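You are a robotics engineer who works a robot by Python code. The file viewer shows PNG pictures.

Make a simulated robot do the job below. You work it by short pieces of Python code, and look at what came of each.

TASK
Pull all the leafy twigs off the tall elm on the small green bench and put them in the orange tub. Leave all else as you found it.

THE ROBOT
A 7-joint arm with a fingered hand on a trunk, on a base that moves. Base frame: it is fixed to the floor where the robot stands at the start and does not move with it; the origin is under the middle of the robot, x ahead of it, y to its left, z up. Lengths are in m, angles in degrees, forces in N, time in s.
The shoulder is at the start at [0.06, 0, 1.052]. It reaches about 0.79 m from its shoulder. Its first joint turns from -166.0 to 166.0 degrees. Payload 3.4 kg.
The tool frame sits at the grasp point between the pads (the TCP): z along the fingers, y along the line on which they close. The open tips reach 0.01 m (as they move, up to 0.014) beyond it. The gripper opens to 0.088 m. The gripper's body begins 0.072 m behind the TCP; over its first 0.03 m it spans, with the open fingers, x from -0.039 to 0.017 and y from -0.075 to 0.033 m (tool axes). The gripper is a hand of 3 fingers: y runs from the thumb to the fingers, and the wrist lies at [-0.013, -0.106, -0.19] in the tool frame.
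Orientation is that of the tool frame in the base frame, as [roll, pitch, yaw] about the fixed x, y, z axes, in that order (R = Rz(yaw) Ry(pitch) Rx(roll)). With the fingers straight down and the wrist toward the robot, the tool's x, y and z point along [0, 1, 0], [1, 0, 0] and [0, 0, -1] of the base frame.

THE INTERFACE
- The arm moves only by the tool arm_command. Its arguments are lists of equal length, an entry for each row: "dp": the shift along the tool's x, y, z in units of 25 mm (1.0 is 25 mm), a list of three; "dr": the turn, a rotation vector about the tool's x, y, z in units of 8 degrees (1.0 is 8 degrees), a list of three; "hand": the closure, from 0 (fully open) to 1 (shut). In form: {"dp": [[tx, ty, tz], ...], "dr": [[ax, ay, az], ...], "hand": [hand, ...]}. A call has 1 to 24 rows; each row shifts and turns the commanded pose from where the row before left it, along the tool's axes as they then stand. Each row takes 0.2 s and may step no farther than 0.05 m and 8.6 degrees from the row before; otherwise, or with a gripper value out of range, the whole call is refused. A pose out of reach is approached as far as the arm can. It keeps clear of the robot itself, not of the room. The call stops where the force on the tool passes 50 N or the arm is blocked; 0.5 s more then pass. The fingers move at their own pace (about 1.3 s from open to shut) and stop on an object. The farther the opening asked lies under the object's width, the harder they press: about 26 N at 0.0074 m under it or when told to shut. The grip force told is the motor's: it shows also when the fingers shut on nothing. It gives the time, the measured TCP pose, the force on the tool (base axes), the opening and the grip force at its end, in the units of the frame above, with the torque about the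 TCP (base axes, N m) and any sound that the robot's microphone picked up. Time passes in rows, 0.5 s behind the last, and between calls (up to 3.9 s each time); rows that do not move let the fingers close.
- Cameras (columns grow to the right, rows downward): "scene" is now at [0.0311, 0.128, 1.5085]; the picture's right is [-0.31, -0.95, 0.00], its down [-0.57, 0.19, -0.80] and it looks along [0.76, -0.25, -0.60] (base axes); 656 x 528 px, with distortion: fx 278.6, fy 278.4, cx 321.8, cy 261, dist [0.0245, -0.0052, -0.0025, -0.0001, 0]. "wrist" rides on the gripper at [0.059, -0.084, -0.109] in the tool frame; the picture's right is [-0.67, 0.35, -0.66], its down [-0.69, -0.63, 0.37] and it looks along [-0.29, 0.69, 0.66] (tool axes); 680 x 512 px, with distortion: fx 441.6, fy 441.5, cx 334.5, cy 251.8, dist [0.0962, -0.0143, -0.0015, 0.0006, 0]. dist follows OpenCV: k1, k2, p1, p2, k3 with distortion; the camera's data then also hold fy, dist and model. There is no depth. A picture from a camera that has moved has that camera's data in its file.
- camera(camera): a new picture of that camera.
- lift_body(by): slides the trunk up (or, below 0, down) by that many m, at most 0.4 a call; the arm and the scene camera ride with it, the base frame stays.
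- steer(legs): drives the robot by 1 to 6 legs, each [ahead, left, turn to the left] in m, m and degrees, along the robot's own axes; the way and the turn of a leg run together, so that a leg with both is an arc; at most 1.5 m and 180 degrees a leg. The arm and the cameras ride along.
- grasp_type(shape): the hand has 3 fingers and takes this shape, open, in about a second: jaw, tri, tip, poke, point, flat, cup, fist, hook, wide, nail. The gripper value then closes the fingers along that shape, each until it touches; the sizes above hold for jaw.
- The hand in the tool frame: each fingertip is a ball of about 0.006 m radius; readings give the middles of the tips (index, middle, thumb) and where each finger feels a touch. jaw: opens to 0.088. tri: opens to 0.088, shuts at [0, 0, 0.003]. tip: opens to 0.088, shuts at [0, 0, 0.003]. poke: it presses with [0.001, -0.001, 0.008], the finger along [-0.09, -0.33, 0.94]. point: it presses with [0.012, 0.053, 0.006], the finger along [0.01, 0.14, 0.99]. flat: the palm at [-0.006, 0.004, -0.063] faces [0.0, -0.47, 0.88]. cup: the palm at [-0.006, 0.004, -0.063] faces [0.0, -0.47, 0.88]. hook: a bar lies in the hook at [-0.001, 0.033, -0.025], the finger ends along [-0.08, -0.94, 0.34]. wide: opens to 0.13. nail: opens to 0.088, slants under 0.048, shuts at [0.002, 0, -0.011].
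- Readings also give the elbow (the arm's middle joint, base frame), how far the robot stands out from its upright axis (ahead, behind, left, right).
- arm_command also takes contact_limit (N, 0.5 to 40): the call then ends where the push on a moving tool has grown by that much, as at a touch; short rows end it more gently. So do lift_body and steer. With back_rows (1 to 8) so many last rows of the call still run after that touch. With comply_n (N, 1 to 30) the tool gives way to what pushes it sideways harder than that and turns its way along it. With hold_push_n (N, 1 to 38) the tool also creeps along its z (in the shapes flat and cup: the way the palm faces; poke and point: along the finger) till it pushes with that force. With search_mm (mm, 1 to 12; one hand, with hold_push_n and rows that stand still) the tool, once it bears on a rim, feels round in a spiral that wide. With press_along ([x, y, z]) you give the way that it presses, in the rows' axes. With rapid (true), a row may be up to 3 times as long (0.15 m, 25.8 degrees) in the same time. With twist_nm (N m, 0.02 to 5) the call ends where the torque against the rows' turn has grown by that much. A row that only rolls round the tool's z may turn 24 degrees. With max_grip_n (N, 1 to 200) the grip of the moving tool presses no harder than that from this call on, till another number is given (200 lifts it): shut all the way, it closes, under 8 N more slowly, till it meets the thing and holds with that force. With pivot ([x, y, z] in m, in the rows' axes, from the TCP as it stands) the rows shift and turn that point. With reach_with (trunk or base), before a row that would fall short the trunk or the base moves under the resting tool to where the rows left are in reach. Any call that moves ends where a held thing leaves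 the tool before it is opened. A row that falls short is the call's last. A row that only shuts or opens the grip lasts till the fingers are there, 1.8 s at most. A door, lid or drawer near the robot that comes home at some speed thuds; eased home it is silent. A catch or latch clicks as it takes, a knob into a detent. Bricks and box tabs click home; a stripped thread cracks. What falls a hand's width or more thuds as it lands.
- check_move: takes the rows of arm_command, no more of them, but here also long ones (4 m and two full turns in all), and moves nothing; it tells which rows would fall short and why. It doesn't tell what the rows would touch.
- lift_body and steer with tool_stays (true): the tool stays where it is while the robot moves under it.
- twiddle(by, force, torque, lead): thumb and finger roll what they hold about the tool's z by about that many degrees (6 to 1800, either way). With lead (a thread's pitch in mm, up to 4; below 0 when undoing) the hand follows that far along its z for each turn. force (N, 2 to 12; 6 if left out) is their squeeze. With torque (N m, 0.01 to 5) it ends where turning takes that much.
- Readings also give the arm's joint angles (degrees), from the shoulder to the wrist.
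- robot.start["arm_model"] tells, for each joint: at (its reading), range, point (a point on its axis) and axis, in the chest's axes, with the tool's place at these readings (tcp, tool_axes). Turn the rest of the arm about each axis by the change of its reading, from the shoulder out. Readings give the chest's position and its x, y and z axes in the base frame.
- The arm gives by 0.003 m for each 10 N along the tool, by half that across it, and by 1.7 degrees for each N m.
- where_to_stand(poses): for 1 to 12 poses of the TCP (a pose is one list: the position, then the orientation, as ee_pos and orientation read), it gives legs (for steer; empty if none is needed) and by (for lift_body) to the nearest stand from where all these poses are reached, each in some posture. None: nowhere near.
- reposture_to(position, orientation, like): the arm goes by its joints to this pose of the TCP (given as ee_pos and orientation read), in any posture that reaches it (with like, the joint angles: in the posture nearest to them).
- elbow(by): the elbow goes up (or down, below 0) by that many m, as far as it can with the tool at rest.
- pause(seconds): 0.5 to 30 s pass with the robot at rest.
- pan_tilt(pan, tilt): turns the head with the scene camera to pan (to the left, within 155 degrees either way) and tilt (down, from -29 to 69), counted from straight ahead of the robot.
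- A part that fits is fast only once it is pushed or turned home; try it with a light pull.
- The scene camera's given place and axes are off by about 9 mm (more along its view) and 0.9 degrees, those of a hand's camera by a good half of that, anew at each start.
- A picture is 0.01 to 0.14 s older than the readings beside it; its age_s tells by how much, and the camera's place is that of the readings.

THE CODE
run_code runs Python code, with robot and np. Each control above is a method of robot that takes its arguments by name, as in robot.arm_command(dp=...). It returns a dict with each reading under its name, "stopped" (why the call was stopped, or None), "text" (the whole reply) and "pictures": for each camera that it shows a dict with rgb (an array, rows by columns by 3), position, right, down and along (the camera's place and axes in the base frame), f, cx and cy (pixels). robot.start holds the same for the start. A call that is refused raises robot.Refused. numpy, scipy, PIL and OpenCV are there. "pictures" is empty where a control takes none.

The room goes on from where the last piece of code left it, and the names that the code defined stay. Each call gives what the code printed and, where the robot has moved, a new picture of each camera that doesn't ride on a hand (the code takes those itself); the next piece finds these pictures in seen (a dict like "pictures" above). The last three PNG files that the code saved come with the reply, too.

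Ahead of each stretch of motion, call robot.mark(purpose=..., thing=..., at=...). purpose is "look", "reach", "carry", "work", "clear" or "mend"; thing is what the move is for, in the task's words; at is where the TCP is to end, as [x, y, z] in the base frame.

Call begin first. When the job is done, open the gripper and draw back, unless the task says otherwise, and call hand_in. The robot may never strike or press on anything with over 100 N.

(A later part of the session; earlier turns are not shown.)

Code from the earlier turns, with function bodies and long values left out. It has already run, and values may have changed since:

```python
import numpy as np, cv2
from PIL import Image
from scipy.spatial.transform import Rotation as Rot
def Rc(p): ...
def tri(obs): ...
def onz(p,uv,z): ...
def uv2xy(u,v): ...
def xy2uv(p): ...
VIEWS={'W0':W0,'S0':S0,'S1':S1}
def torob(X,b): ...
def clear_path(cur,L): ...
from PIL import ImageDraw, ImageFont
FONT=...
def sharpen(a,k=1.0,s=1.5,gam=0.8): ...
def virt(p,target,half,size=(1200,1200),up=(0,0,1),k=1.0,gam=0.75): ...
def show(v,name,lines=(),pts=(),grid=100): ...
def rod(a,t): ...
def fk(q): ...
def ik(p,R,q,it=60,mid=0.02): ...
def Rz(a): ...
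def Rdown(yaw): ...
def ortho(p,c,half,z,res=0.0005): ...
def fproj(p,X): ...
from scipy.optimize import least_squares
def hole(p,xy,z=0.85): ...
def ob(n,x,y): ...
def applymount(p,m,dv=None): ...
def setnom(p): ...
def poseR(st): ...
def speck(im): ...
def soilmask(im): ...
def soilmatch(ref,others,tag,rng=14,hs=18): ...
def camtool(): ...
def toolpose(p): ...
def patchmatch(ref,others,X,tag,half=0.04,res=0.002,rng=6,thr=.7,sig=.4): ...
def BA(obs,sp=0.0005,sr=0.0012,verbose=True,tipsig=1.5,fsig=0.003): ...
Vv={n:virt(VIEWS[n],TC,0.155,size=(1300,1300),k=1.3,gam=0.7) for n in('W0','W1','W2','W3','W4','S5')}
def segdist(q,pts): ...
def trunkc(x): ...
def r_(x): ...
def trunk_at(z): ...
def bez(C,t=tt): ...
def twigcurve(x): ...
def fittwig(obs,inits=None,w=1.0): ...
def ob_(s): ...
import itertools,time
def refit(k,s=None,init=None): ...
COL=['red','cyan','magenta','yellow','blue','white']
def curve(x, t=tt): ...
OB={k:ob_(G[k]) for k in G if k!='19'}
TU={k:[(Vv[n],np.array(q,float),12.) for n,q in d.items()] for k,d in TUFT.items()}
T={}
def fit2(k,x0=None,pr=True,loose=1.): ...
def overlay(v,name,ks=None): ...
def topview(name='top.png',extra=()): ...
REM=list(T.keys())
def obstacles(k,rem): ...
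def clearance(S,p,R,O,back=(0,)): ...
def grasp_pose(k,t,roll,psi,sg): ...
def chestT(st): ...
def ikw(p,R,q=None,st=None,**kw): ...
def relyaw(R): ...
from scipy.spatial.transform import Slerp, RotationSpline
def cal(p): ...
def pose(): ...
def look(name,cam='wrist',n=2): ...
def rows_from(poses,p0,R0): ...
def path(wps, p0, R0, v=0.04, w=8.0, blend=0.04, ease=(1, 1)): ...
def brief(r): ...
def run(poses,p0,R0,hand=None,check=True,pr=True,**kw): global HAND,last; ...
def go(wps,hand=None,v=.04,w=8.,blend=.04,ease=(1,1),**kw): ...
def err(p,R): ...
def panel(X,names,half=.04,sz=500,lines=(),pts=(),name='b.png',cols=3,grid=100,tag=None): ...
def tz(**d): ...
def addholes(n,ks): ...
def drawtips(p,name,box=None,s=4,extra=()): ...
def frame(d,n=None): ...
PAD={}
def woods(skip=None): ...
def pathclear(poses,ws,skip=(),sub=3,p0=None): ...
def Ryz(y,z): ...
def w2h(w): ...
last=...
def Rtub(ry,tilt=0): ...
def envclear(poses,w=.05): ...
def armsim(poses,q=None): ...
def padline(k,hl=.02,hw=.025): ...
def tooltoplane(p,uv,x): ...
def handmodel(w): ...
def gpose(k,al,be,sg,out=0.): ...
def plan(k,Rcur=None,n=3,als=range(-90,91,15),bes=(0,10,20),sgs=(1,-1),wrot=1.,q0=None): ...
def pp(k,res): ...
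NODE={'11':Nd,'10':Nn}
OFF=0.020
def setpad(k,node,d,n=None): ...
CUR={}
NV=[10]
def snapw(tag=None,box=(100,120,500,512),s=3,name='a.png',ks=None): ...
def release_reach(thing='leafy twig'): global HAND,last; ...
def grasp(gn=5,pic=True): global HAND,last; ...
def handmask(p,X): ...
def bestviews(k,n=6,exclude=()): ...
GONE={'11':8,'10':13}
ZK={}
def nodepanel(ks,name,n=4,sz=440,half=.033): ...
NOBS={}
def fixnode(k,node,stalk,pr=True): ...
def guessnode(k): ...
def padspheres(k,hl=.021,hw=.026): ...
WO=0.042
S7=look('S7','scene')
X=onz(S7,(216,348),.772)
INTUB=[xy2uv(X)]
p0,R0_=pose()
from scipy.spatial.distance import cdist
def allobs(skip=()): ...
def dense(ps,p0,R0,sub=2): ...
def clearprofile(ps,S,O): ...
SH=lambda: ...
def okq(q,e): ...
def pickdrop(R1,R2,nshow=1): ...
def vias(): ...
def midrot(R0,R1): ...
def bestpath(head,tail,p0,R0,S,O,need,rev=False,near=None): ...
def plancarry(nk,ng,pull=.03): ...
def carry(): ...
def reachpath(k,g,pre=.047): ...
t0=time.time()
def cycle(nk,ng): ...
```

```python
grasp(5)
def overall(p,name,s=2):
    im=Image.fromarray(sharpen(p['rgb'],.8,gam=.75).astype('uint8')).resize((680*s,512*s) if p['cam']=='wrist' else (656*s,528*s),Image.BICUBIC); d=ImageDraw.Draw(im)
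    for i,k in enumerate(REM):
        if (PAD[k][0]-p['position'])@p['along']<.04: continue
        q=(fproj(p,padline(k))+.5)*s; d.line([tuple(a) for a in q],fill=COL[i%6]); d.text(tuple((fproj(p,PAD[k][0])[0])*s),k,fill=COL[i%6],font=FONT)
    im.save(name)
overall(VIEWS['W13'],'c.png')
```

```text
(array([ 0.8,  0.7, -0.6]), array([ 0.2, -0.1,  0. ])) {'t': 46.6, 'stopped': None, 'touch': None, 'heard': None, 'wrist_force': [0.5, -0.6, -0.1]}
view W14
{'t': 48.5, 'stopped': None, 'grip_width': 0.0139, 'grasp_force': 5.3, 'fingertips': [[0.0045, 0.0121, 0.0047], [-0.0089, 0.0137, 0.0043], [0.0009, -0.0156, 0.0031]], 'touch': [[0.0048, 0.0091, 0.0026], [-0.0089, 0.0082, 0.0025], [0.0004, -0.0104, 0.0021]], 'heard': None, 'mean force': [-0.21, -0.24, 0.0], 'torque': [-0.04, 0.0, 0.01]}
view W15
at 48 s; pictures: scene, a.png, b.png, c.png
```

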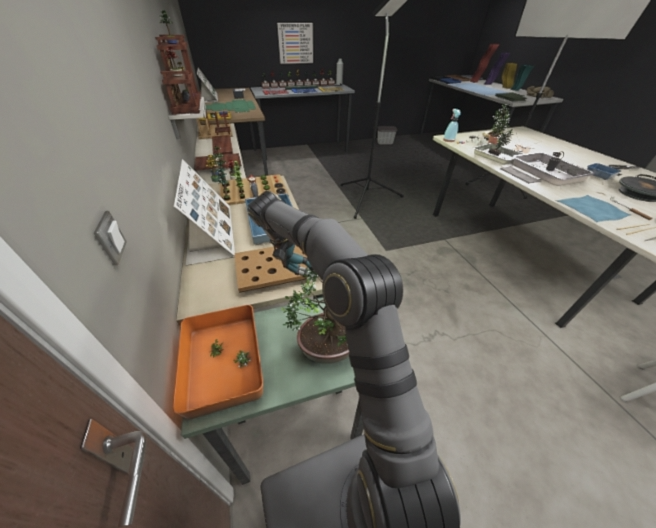

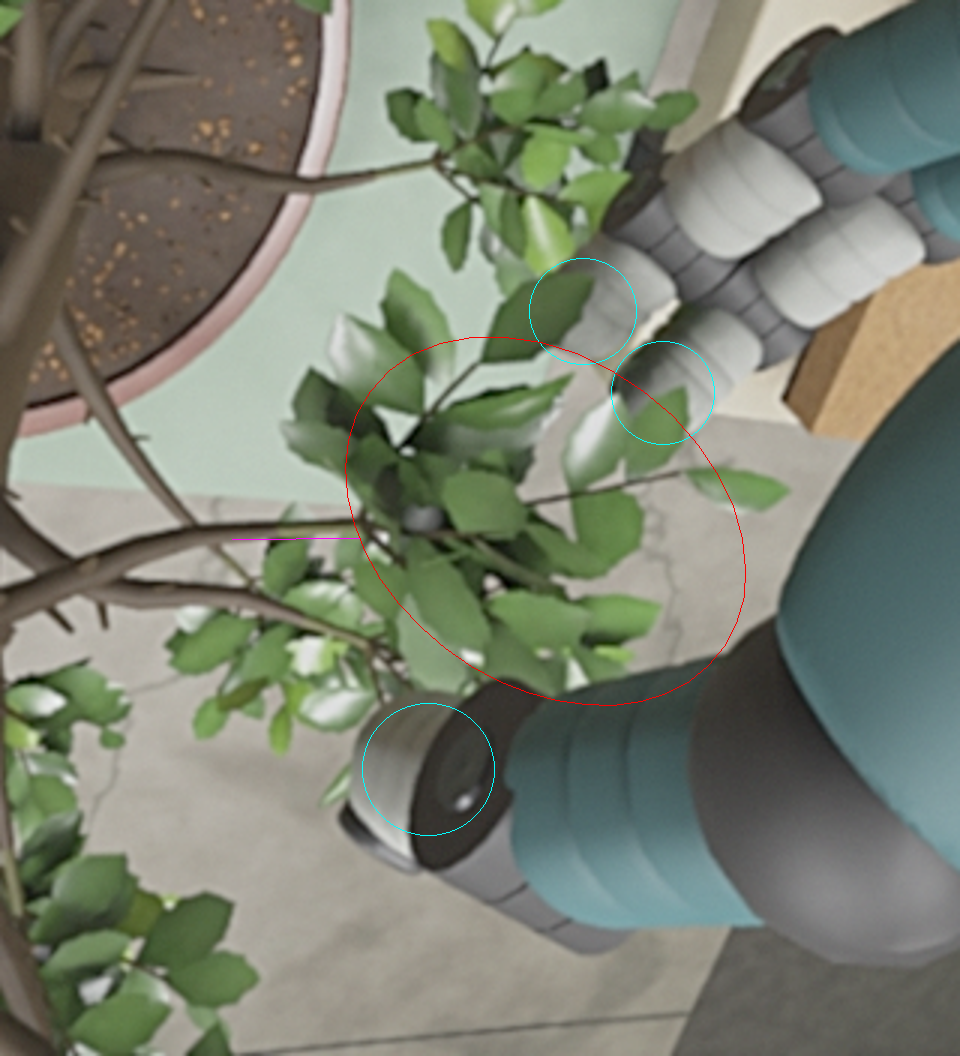

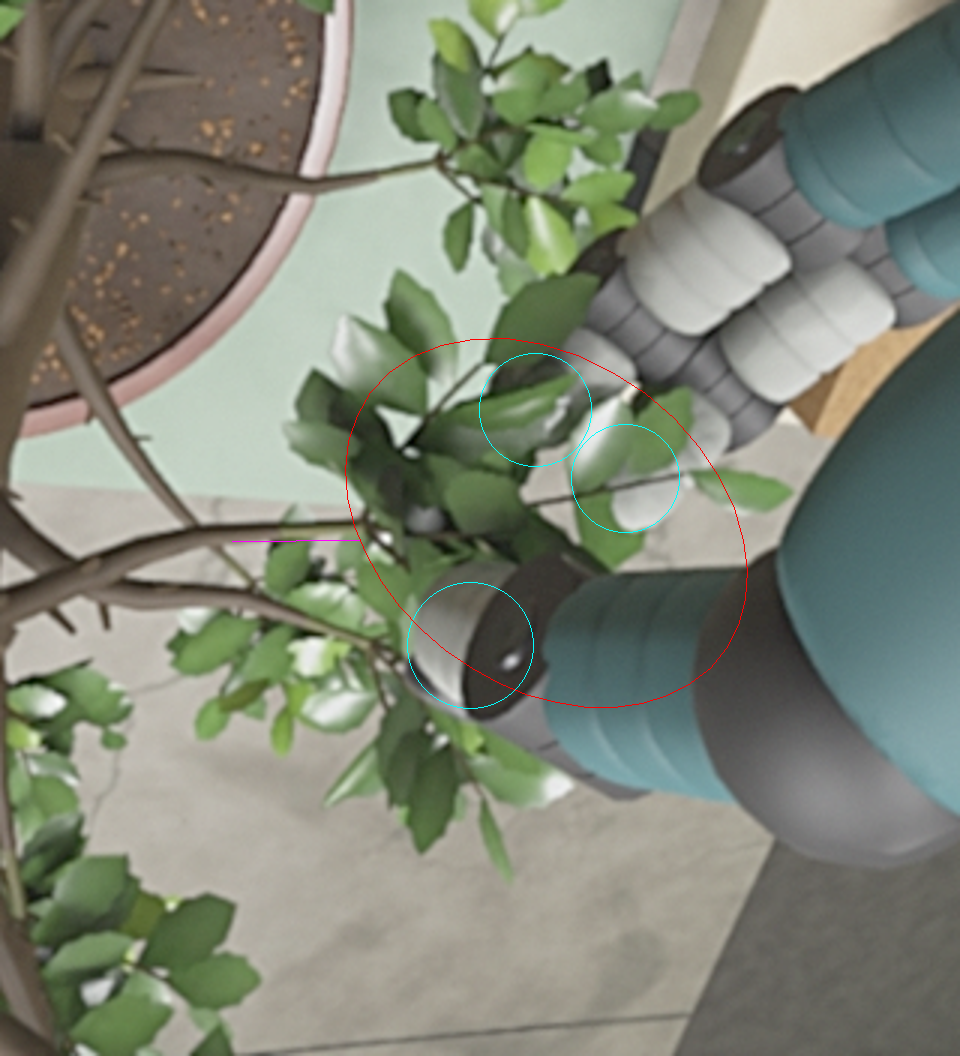

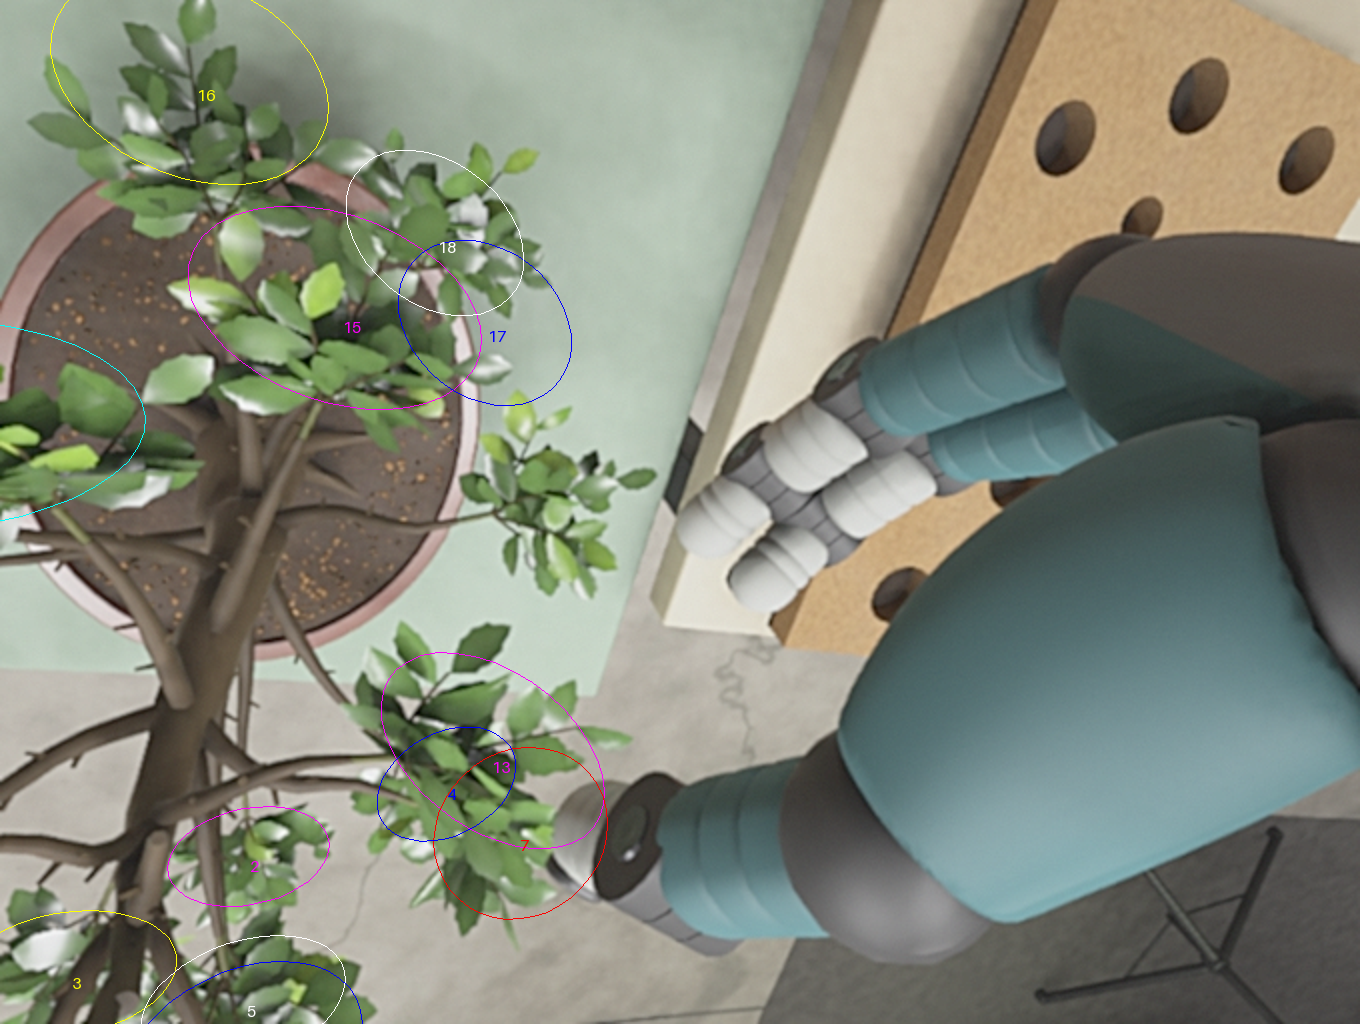

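```python
def pull(L=.02,lim=5):
    k=CUR['k']; p0,R0_=pose(); d=PAD[k][1][:,0]; robot.mark(purpose='work',thing='pull the leafy twig off the elm',at=(p0+d*L).tolist())
    n=max(2,int(round(L/.005))); r=run([(p0+d*L*(i+1)/n,R0_) for i in range(n)],p0,R0_,contact_limit=lim,pr=False)
    print({j:r.get(j) for j in('t','stopped','grip_width','grasp_force','touch','heard','wrist_force')},'moved',np.round((pose()[0]-p0)@d*1e3,1)); return r
r=pull(); snapw(box=(160,160,480,512))
```

```text
{'t': 49.9, 'stopped': None, 'grip_width': 0.0133, 'grasp_force': 5.1, 'touch': [[0.0042, 0.0078, 0.0029], [-0.0088, 0.0089, 0.0034], [-0.0006, -0.0097, 0.0023]], 'heard': 'pop', 'wrist_force': [-0.1, 0.0, -0.1]} moved 20.4
view W16
at 50 s; pictures: scene, a.png
```

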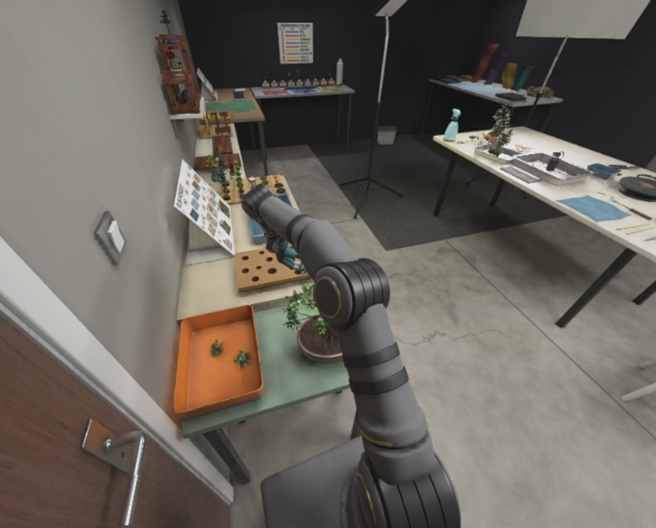

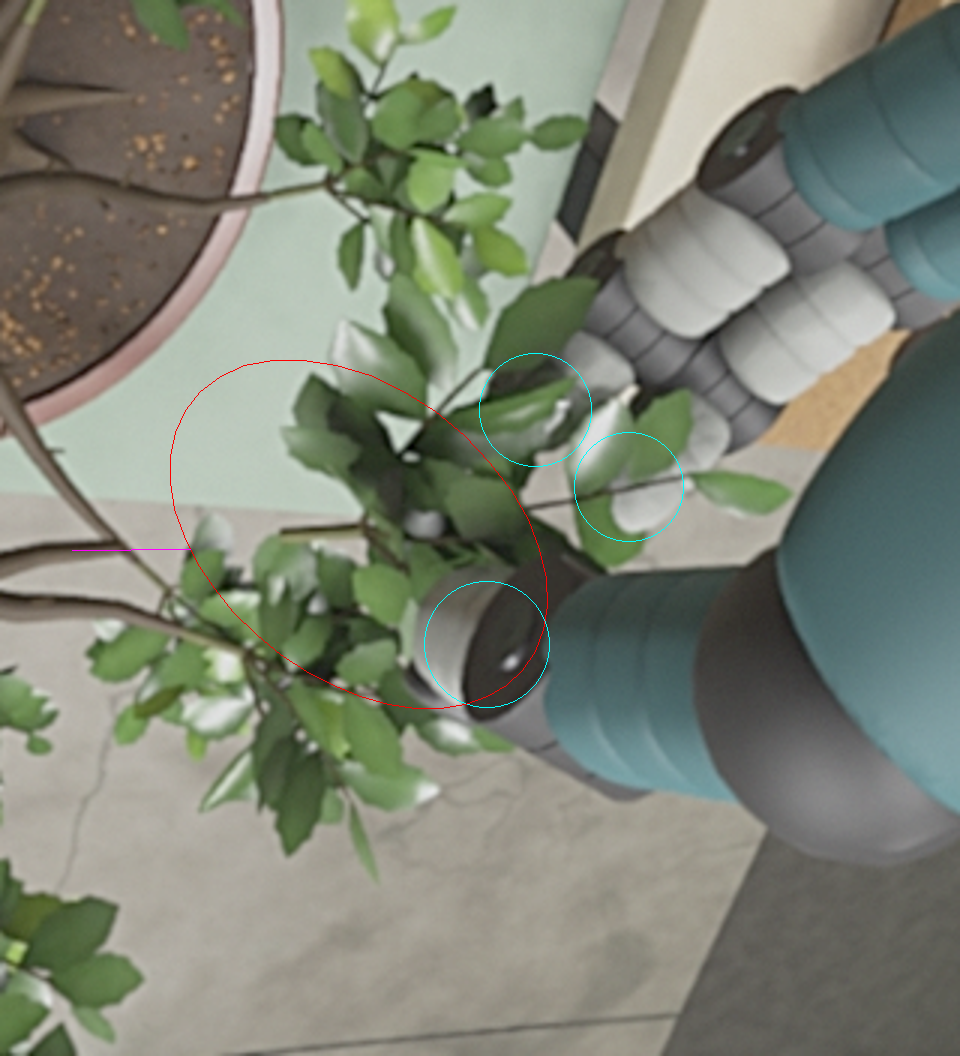

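```python
c3=lambda x,y,o=(160,160):(o[0]+x/3-.5,o[1]+y/3-.5)
X,e=tri([(VIEWS['W13'],c3(443,408,(100,120))),(VIEWS['W14'],c3(437,162)),(VIEWS['W16'],c3(330,185))]); print(X,e)
for v in VIEWS.values(): v['R']=Rc(v)
OB['17']=ob_('W2l W4M')+[(VIEWS['W14'],np.array([c3(*q) for q in[(95,172),(160,162),(240,172),(310,185),(380,175),(437,162)]]),1.),(VIEWS['W13'],np.array([c3(*q,(100,120)) for q in[(130,412),(200,407),(300,430),(380,422),(443,408)]]),1.)]
TU['17']=[(VIEWS['W13'],np.array(c3(520,400,(100,120))),4.),(VIEWS['W14'],np.array(c3(520,140)),4.),(Vv['W0'],np.array([1000,760.]),25.)]
fit2('17'); P=curve(T['17'],[.6,1.]); setpad('17',X,P[1]-P[0]); NODE.pop('17')
GONE['13']=15
nodepanel(['17','18','16'],'a.png'); nodepanel(['4','2','12'],'b.png')
pp('8',plan('8',pose()[1],n=3,wrot=.3))
```

```text
[ 0.7059 -0.2275  0.9596] [array([ 0. , -0.6]), array([0.9, 1.4]), array([-0.9, -0.7])]
17 cost 23.1 [ 0.7429 -0.1743  0.9247] [ 0.6995 -0.2391  0.959 ] L 0.085 az 236 el 24 [ 7.  1. -6.  9.] [2, 2, 1, 2]
 8 c -8.4 al -15 be 0 sg 1 clear 0.022 yaw -56 flange 22 rot 123 [30. 31.  6. 70. 10. 79. 40.]
 8 c -8.3 al 0 be 10 sg 1 clear 0.022 yaw -56 flange 6 rot 110 [22. 32.  5. 67. -4. 80. 39.]
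 8 c -7.9 al -15 be 10 sg 1 clear 0.024 yaw -59 flange 15 rot 123 [26. 24.  6. 79.  5. 69. 44.]
at 50 s; pictures: a.png, b.png
```

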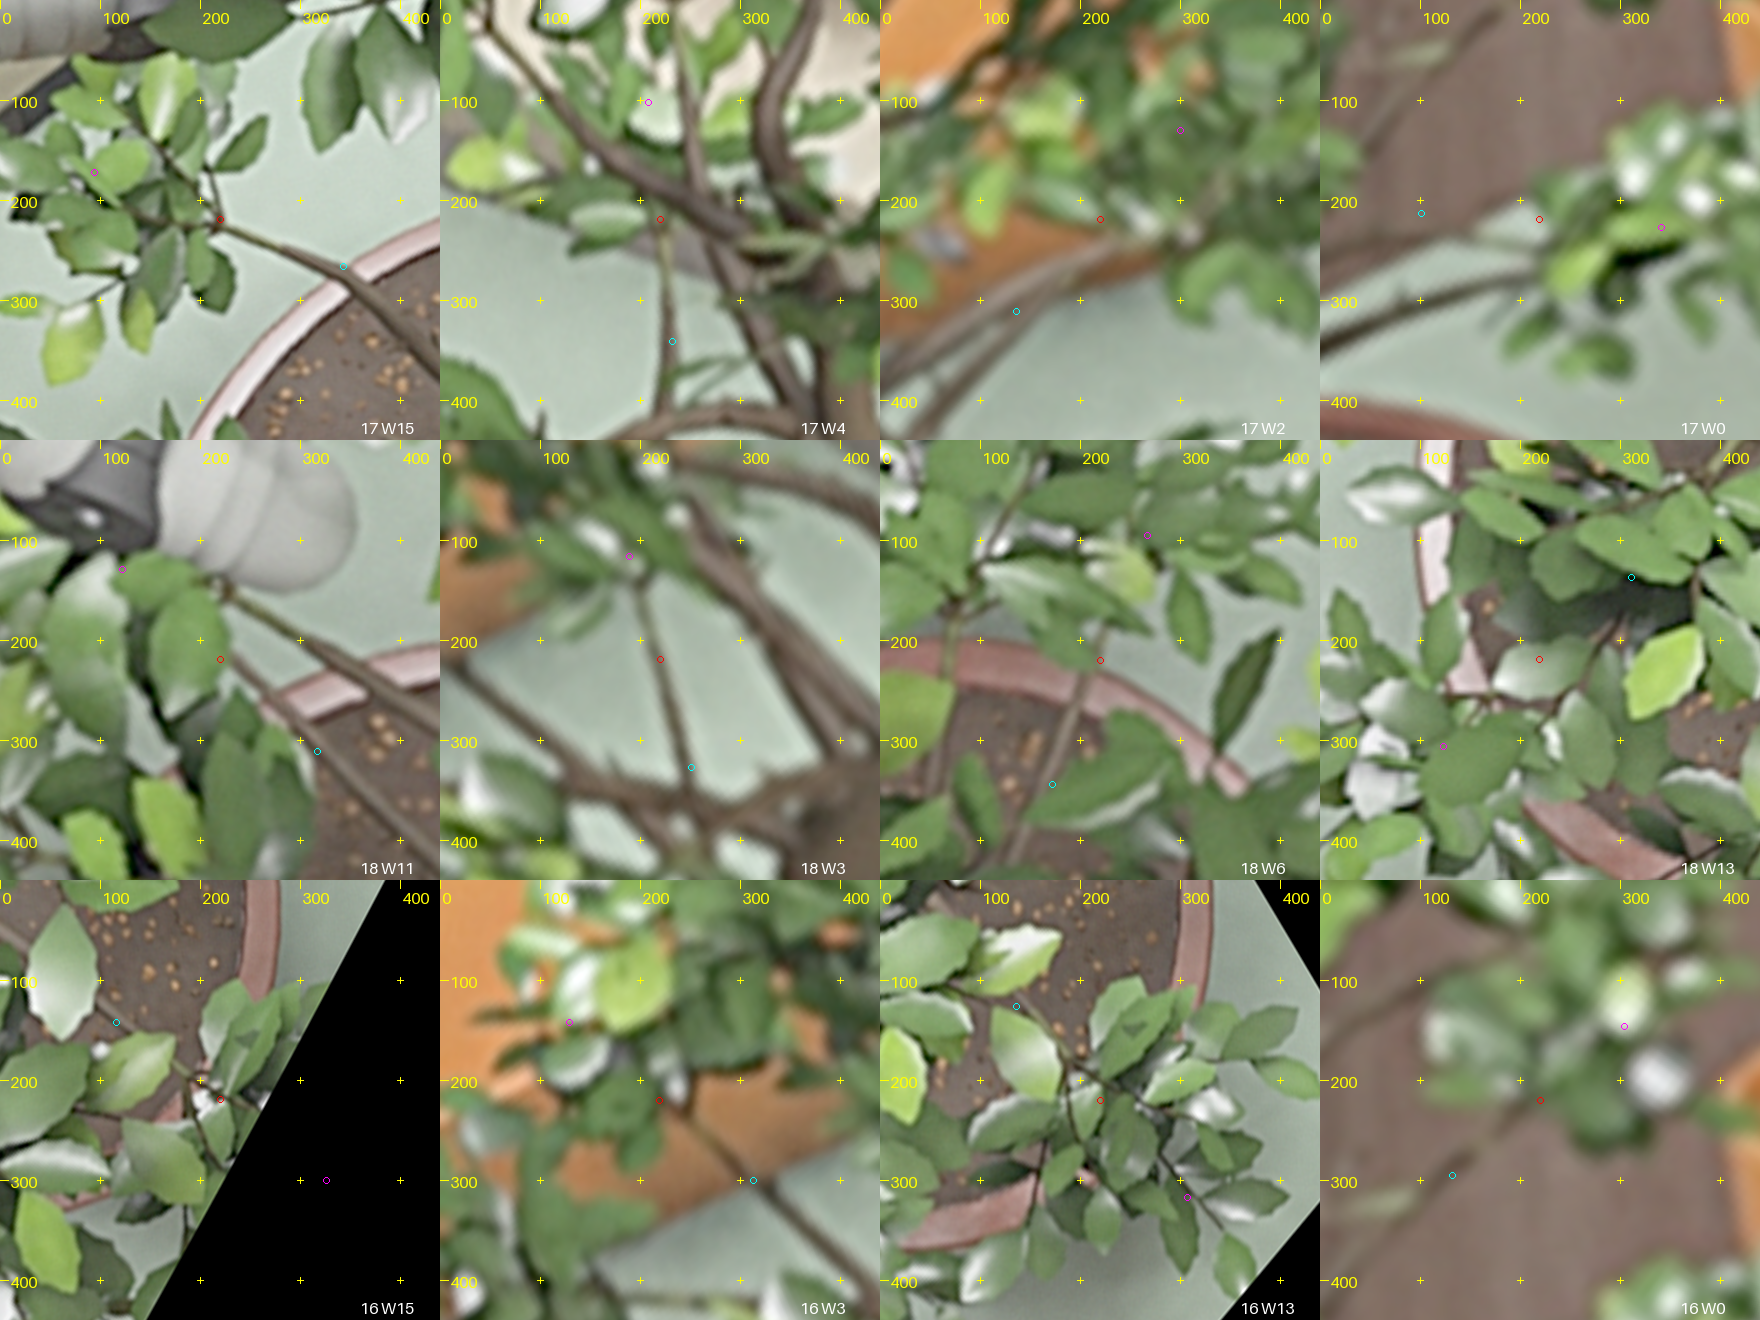

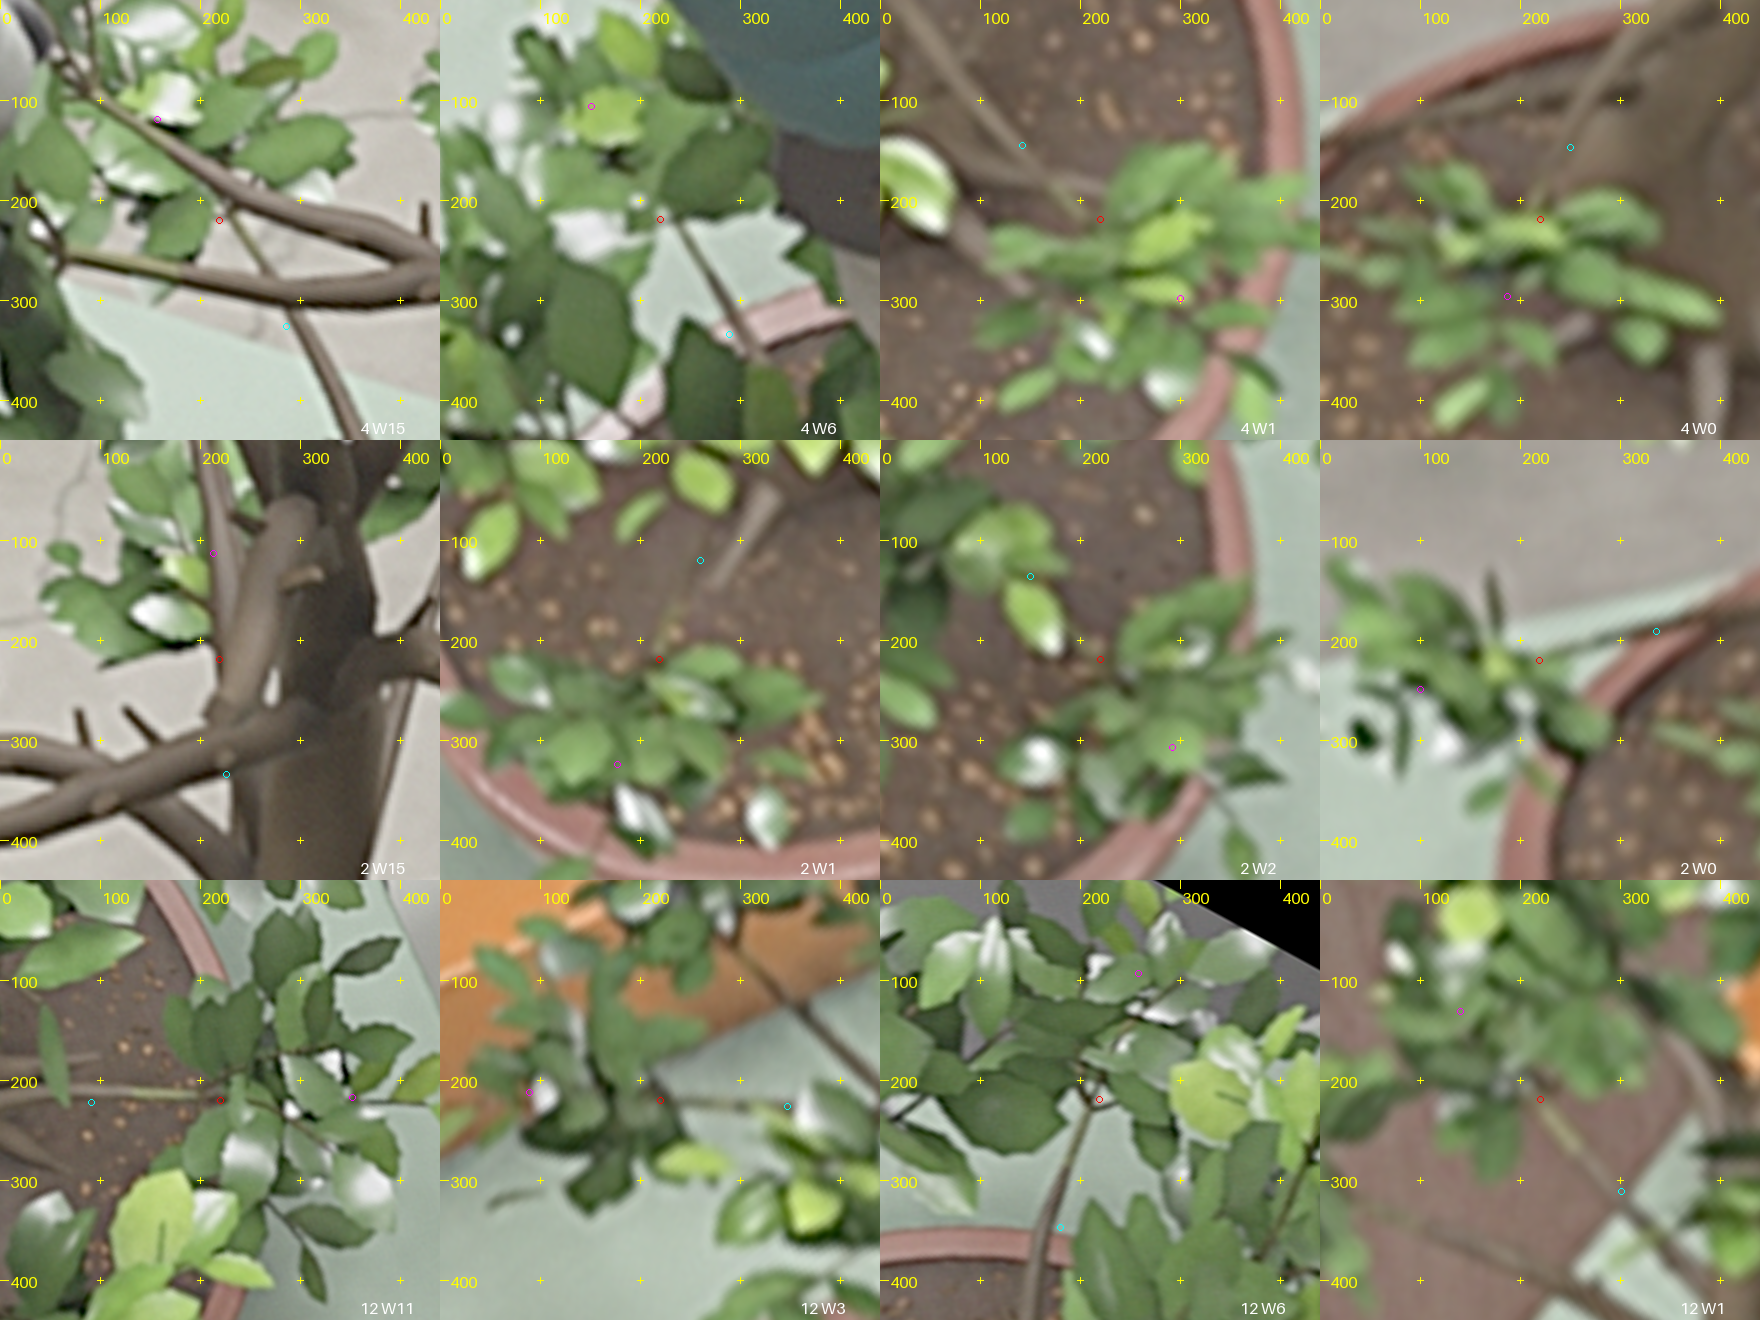

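```python
fixnode('17',dict(W15=(220,226),W4=(222,222)),dict(W15=(335,272),W4=(232,340),W0=(110,243)))
NOBS.pop('18',None); PAD['18'][0]=PAD['18'][0]+PAD['18'][1][:,0]*.008
fixnode('18',dict(W3=(197,135),W6=(232,168),W13=(228,272)),dict(W3=(225,250),W6=(190,280),W13=(295,185),W11=(300,278)))
fixnode('16',dict(W15=(185,193),W13=(190,185)),dict(W15=(110,132),W13=(130,122),W3=(315,300),W0=(135,297)))
fixnode('4',dict(W15=(225,212),W6=(228,210),W1=(215,222)),dict(W15=(298,320),W6=(303,330),W1=(135,155)))
fixnode('12',dict(W11=(225,218),W6=(212,228),W3=(222,218)),dict(W11=(100,212),W6=(165,345),W3=(340,227),W1=(300,312)))
OFF=0.019
if plancarry('8',(-10,5,1),pull=.012): cycle('8',(-10,5,1))
```

```text
17 cost 0.6 node [ 0.7057 -0.2277  0.9578] dn [-0.2 -0.2 -1.8] dc [-0.3  0.5  0.7] az 239 el 21 sd [1.2 0.9 1.9]
18 cost 17.5 node [ 0.7561 -0.2561  0.9179] dn [3.9 1.3 5.9] dc [0.3 6.4 5.6] az 278 el 9 sd [0.7 0.8 1.9]
16 cost 1.7 node [ 0.7953 -0.2422  0.9373] dn [-4.1  5.2 -0.3] dc [-6.5 -0.1  1.7] az 309 el 11 sd [0.7 0.8 2.5]
4 cost 0.2 node [ 0.6572 -0.1309  0.9283] dn [-0.2  1.4  0.7] dc [ 0.5 -0.6  1.1] az 171 el 12 sd [0.9 0.8 1.4]
12 cost 1.4 node [ 0.8139 -0.1701  0.9763] dn [-0.3  0.4  0.1] dc [-0.2 -0.8 -1.3] az 360 el 8 sd [0.7 0.7 1.6]
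drop (0.255, 0.48, 0.5, 0, 63, 58) yaw -6 cost 3.3
rows 13 L 0.47 via [[0.75, -0.3, 1.05]] clear 25 {'wall': 36, 'rim': 28, 'floor': 17} {'arm_tree': 116, 'arm_wall': 30, 'ikerr': np.float64(0.0), 'j4': (50, 91), 'j6': (39, 89)}
{'t': 53.0, 'stopped': None, 'grip_width': 0.0139, 'grasp_force': 4.8, 'touch': [[0.0037, 0.008, 0.0011], [-0.0088, 0.0094, 0.003], [0.0004, -0.0106, 0.0017]], 'heard': None, 'wrist_force': [0.5, -0.7, 0.0], 'joint angles': [-17.0, 53.5, 17.4, 88.4, -29.0, 38.2, 55.6]} (array([ 1.8, -0.8,  1.8]), array([ 0. ,  0.2, -0.2]))
rows 18 L 0.70 via [[0.72, -0.22, 1.18]] clear 27 {'wall': 35, 'rim': 26, 'floor': 30} {'arm_tree': 121, 'arm_wall': 30, 'ikerr': np.float64(0.0002), 'j4': (36, 95), 'j6': (39, 98)}
{'t': 54.6, 'grip_width': 0.0434, 'touch': None, 'heard': None, 'stopped': None}
{'t': 59.6, 'ee_pos': [0.6643, -0.1112, 1.1144], 'orientation': [-140.1, -7.2, -122.1], 'wrist_force': [-0.1, -0.3, 0.3], 'torque': [0.02, 0.01, 0.03], 'grip_width': 0.0432, 'grasp_force': 0.0, 'fingertips': [[0.005, 0.0273, 0.0033], [-0.0091, 0.0272, 0.0026], [-0.0001, -0.0275, 0.0033]], 'joint angles': [30.4, 37.8, 9.9, 52.0, 1.3, 88.2, 40.1], 'elbow': [0.9617, -0.0157, 1.2886], "joints allow a turn about the tool's z of": [20.0, -110.0]}
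(array([ 0.5, -4. , -0.3]), array([-0.1,  0.1, -0.1]))
view W17
at 60 s; pictures: scene, a.png
```

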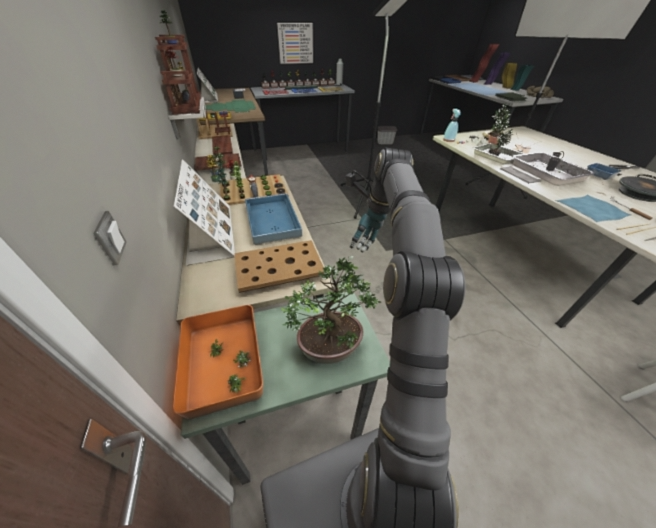

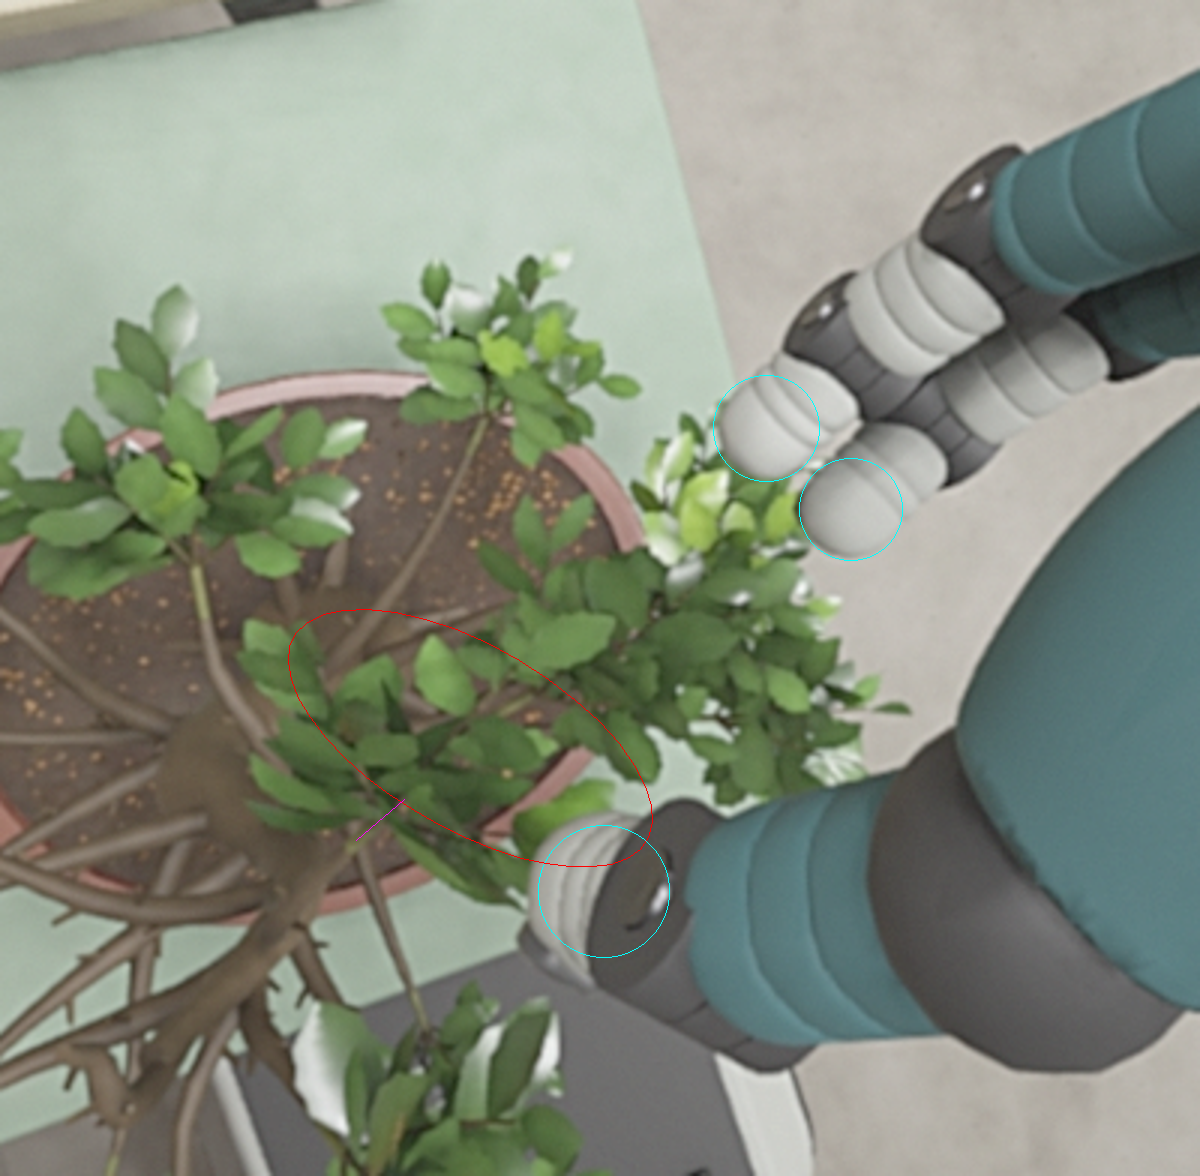

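```python
_run=run; CMD=list(pose()); DEL=[]
def run(poses,p0,R0,hand=None,check=True,pr=True,**kw):
    r=_run(poses,p0,R0,hand,check,pr,**kw)
    if r is not None:
        pm,Rm=pose()
        if r['stopped']: CMD[:]=[pm,Rm]; DEL.append(None)
        else:
            A=CMD[1]@R0.T; CMD[0]=CMD[0]+A@(poses[-1][0]-p0); CMD[1]=A@poses[-1][1]; DEL.append((np.round((pm-CMD[0])*1e3,1),np.round(np.degrees(Rot.from_matrix(Rm@CMD[1].T).as_rotvec()),2)))
    return r
def take(pic=True):
    if not grasp(5,pic): print('NOT CLOSED'); return False
    if last['grip_width']<.006: print('EMPTY'); return False
    CUR['pulled']=False
    if last.get('heard')!='pop':
        r=pull(.015); CUR['pulled']=True
        if r['stopped'] or r.get('heard')!='pop' or r['grip_width']<.006: print('PULL PROBLEM'); snapw(box=(160,160,480,512),name='c.png'); return False
    return True
ok=take(); print(DEL)
pp('21',plan('21',pose()[1],n=3,wrot=.3))
```

```text
(array([ 0.9,  0.5, -0.6]), array([-0.1,  0.1, -0.1])) {'t': 62.1, 'stopped': None, 'touch': None, 'heard': None, 'wrist_force': [-0.3, 0.0, -0.7]}
view W18
{'t': 63.9, 'stopped': None, 'grip_width': 0.0149, 'grasp_force': 4.6, 'fingertips': [[0.0048, 0.0122, 0.004], [-0.0091, 0.0129, 0.003], [-0.0001, -0.015, 0.0033]], 'touch': [[0.0051, 0.0088, 0.0029], [-0.0094, 0.0077, 0.0014], [0.0006, -0.0109, 0.0028]], 'heard': None, 'mean force': [-0.01, 0.12, -0.05], 'torque': [0.03, 0.0, -0.02]}
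view W19
{'t': 65.0, 'stopped': None, 'grip_width': 0.0155, 'grasp_force': 4.9, 'touch': [[0.0044, 0.0076, 0.0026], [-0.0091, 0.008, 0.0022], [0.0001, -0.0107, 0.0036]], 'heard': 'pop', 'wrist_force': [0.4, -0.3, 0.0]} moved 14.7
[(array([-1.2, -0.3,  0.3]), array([-0.06,  0.16,  0.01])), (array([-0.7,  1.3, -0.8]), array([-0.05,  0.15,  0.04]))]
21 c -9.1 al 0 be 0 sg 1 clear 0.021 yaw -139 flange 20 rot 77 [ 29.   5.   6. 104.  11.  66. 112.]
21 c -9.1 al 15 be 0 sg 1 clear 0.023 yaw -139 flange 21 rot 68 [ 33.  15.   8.  92.  13.  80. 101.]
21 c -8.8 al -15 be 0 sg 1 clear 0.021 yaw -139 flange 24 rot 87 [ 24.  -3.   5. 115.   4.  53. 129.]
at 65 s; pictures: scene, a.png, b.png
```

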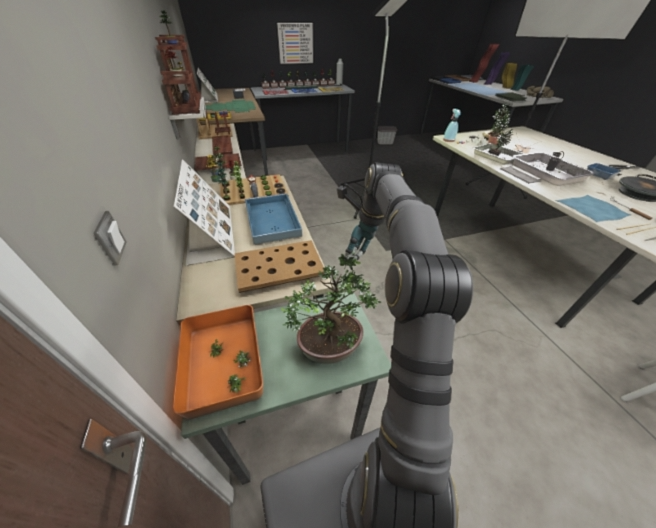

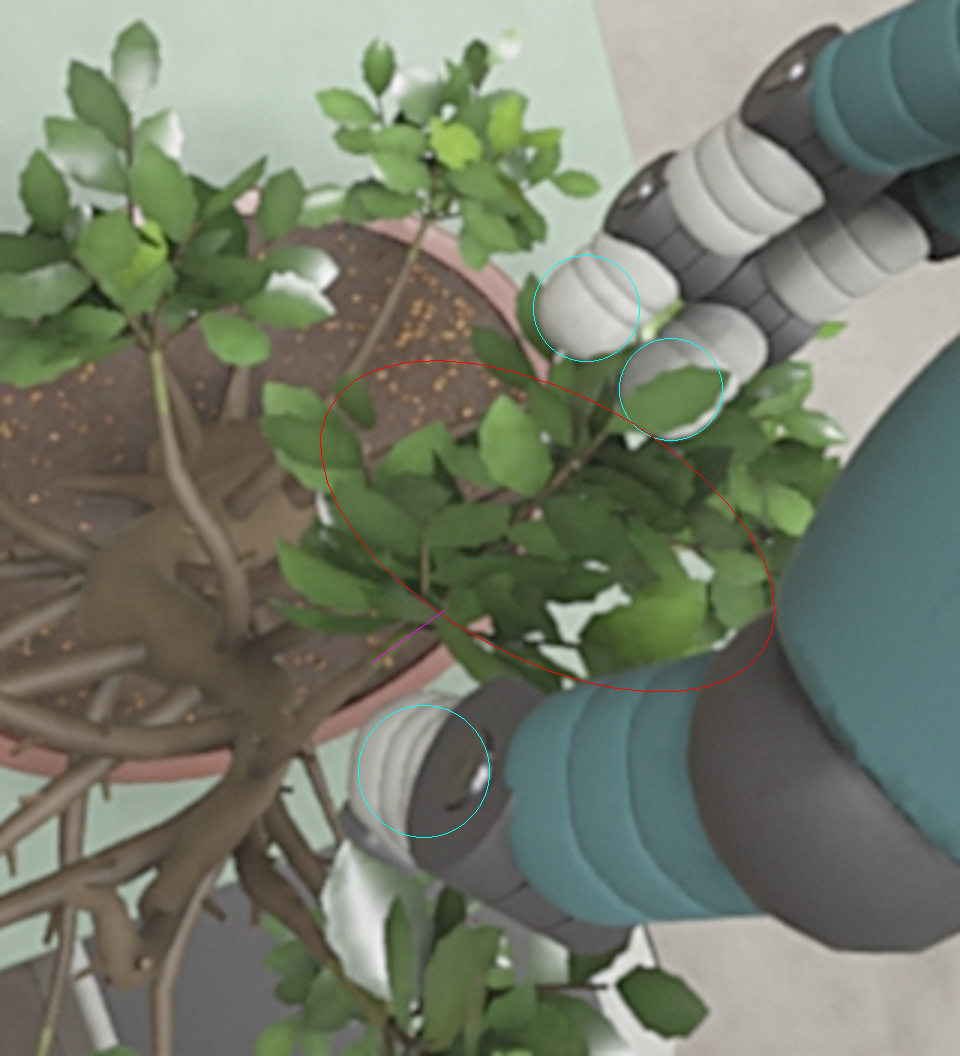

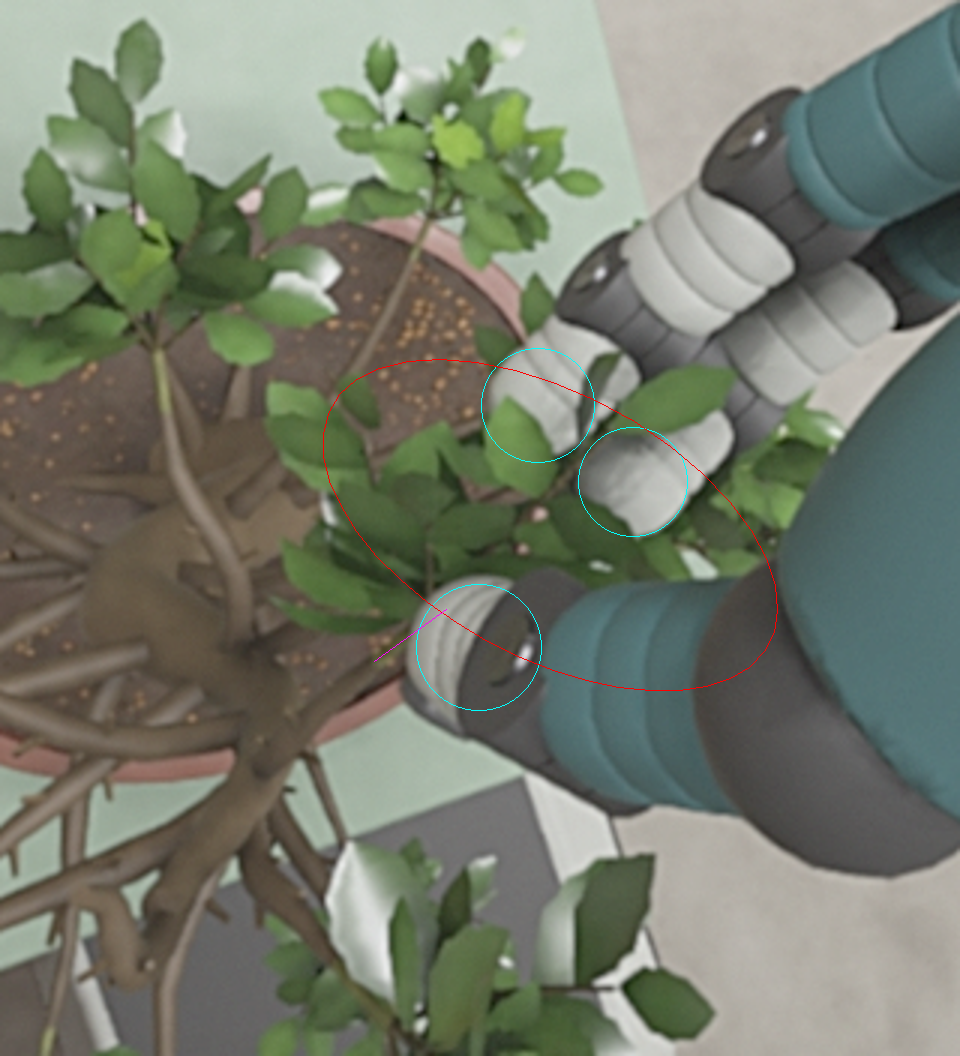

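```python
def nxt(nk,ng):
    if plancarry(nk,ng,pull=.012 if CUR['pulled'] else .028): cycle(nk,ng)
    print(DEL[-2:])
nxt('21',(15,0,1))
```

```text
drop (0.165, 0.55, 0.5, np.float64(14.15125665179844), 34, 35) yaw -94 cost 1.9
rows 17 L 0.66 via [[0.72, -0.22, 1.14]] clear 25 {'wall': 37, 'rim': 27, 'floor': 15} {'arm_tree': 121, 'arm_wall': -1, 'ikerr': np.float64(0.0), 'j4': (61, 82), 'j6': (44, 84)}
{'t': 69.6, 'stopped': None, 'grip_width': 0.0159, 'grasp_force': 4.9, 'touch': [[0.005, 0.0072, 0.003], [-0.0091, 0.0086, 0.0017], [-0.0008, -0.0102, 0.0015]], 'heard': None, 'wrist_force': [0.4, 0.0, -0.2], 'joint angles': [-23.9, 65.6, 9.7, 63.7, -8.5, 45.0, 130.4]} (array([ 1.1, -1.2,  1.4]), array([0.1, 0.1, 0.2]))
rows 18 L 0.71 via [[0.84, -0.18, 1.14]] clear 27 {'wall': 35, 'rim': 28, 'floor': 29} {'arm_tree': 127, 'arm_wall': -2, 'ikerr': np.float64(0.0), 'j4': (65, 107), 'j6': (46, 90)}
{'t': 71.0, 'grip_width': 0.0417, 'touch': None, 'heard': None, 'stopped': None}
{'t': 75.7, 'ee_pos': [0.745, -0.0788, 1.1134], 'orientation': [-130.6, 9.5, 172.8], 'wrist_force': [0.9, -0.1, -0.3], 'torque': [0.0, 0.01, -0.01], 'grip_width': 0.0416, 'grasp_force': 0.0, 'fingertips': [[0.0042, 0.0269, 0.0033], [-0.0088, 0.027, 0.003], [0.0001, -0.0275, 0.0022]], 'joint angles': [24.8, 15.3, -8.3, 86.2, 15.4, 87.2, 94.2], 'elbow': [1.0419, -0.0149, 1.3427], "joints allow a turn about the tool's z of": [40.0, -270.0]}
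(array([ 2.6, -0.8, -0.1]), array([-0.1,  0.1, -0.3]))
view W20
[(array([-1.5, -0.9, -1.2]), array([-0.1 ,  0.07, -0.15])), (array([-2.7, -0.1, -1.5]), array([ 0.02,  0.39, -0.04]))]
at 76 s; pictures: scene, a.png
```

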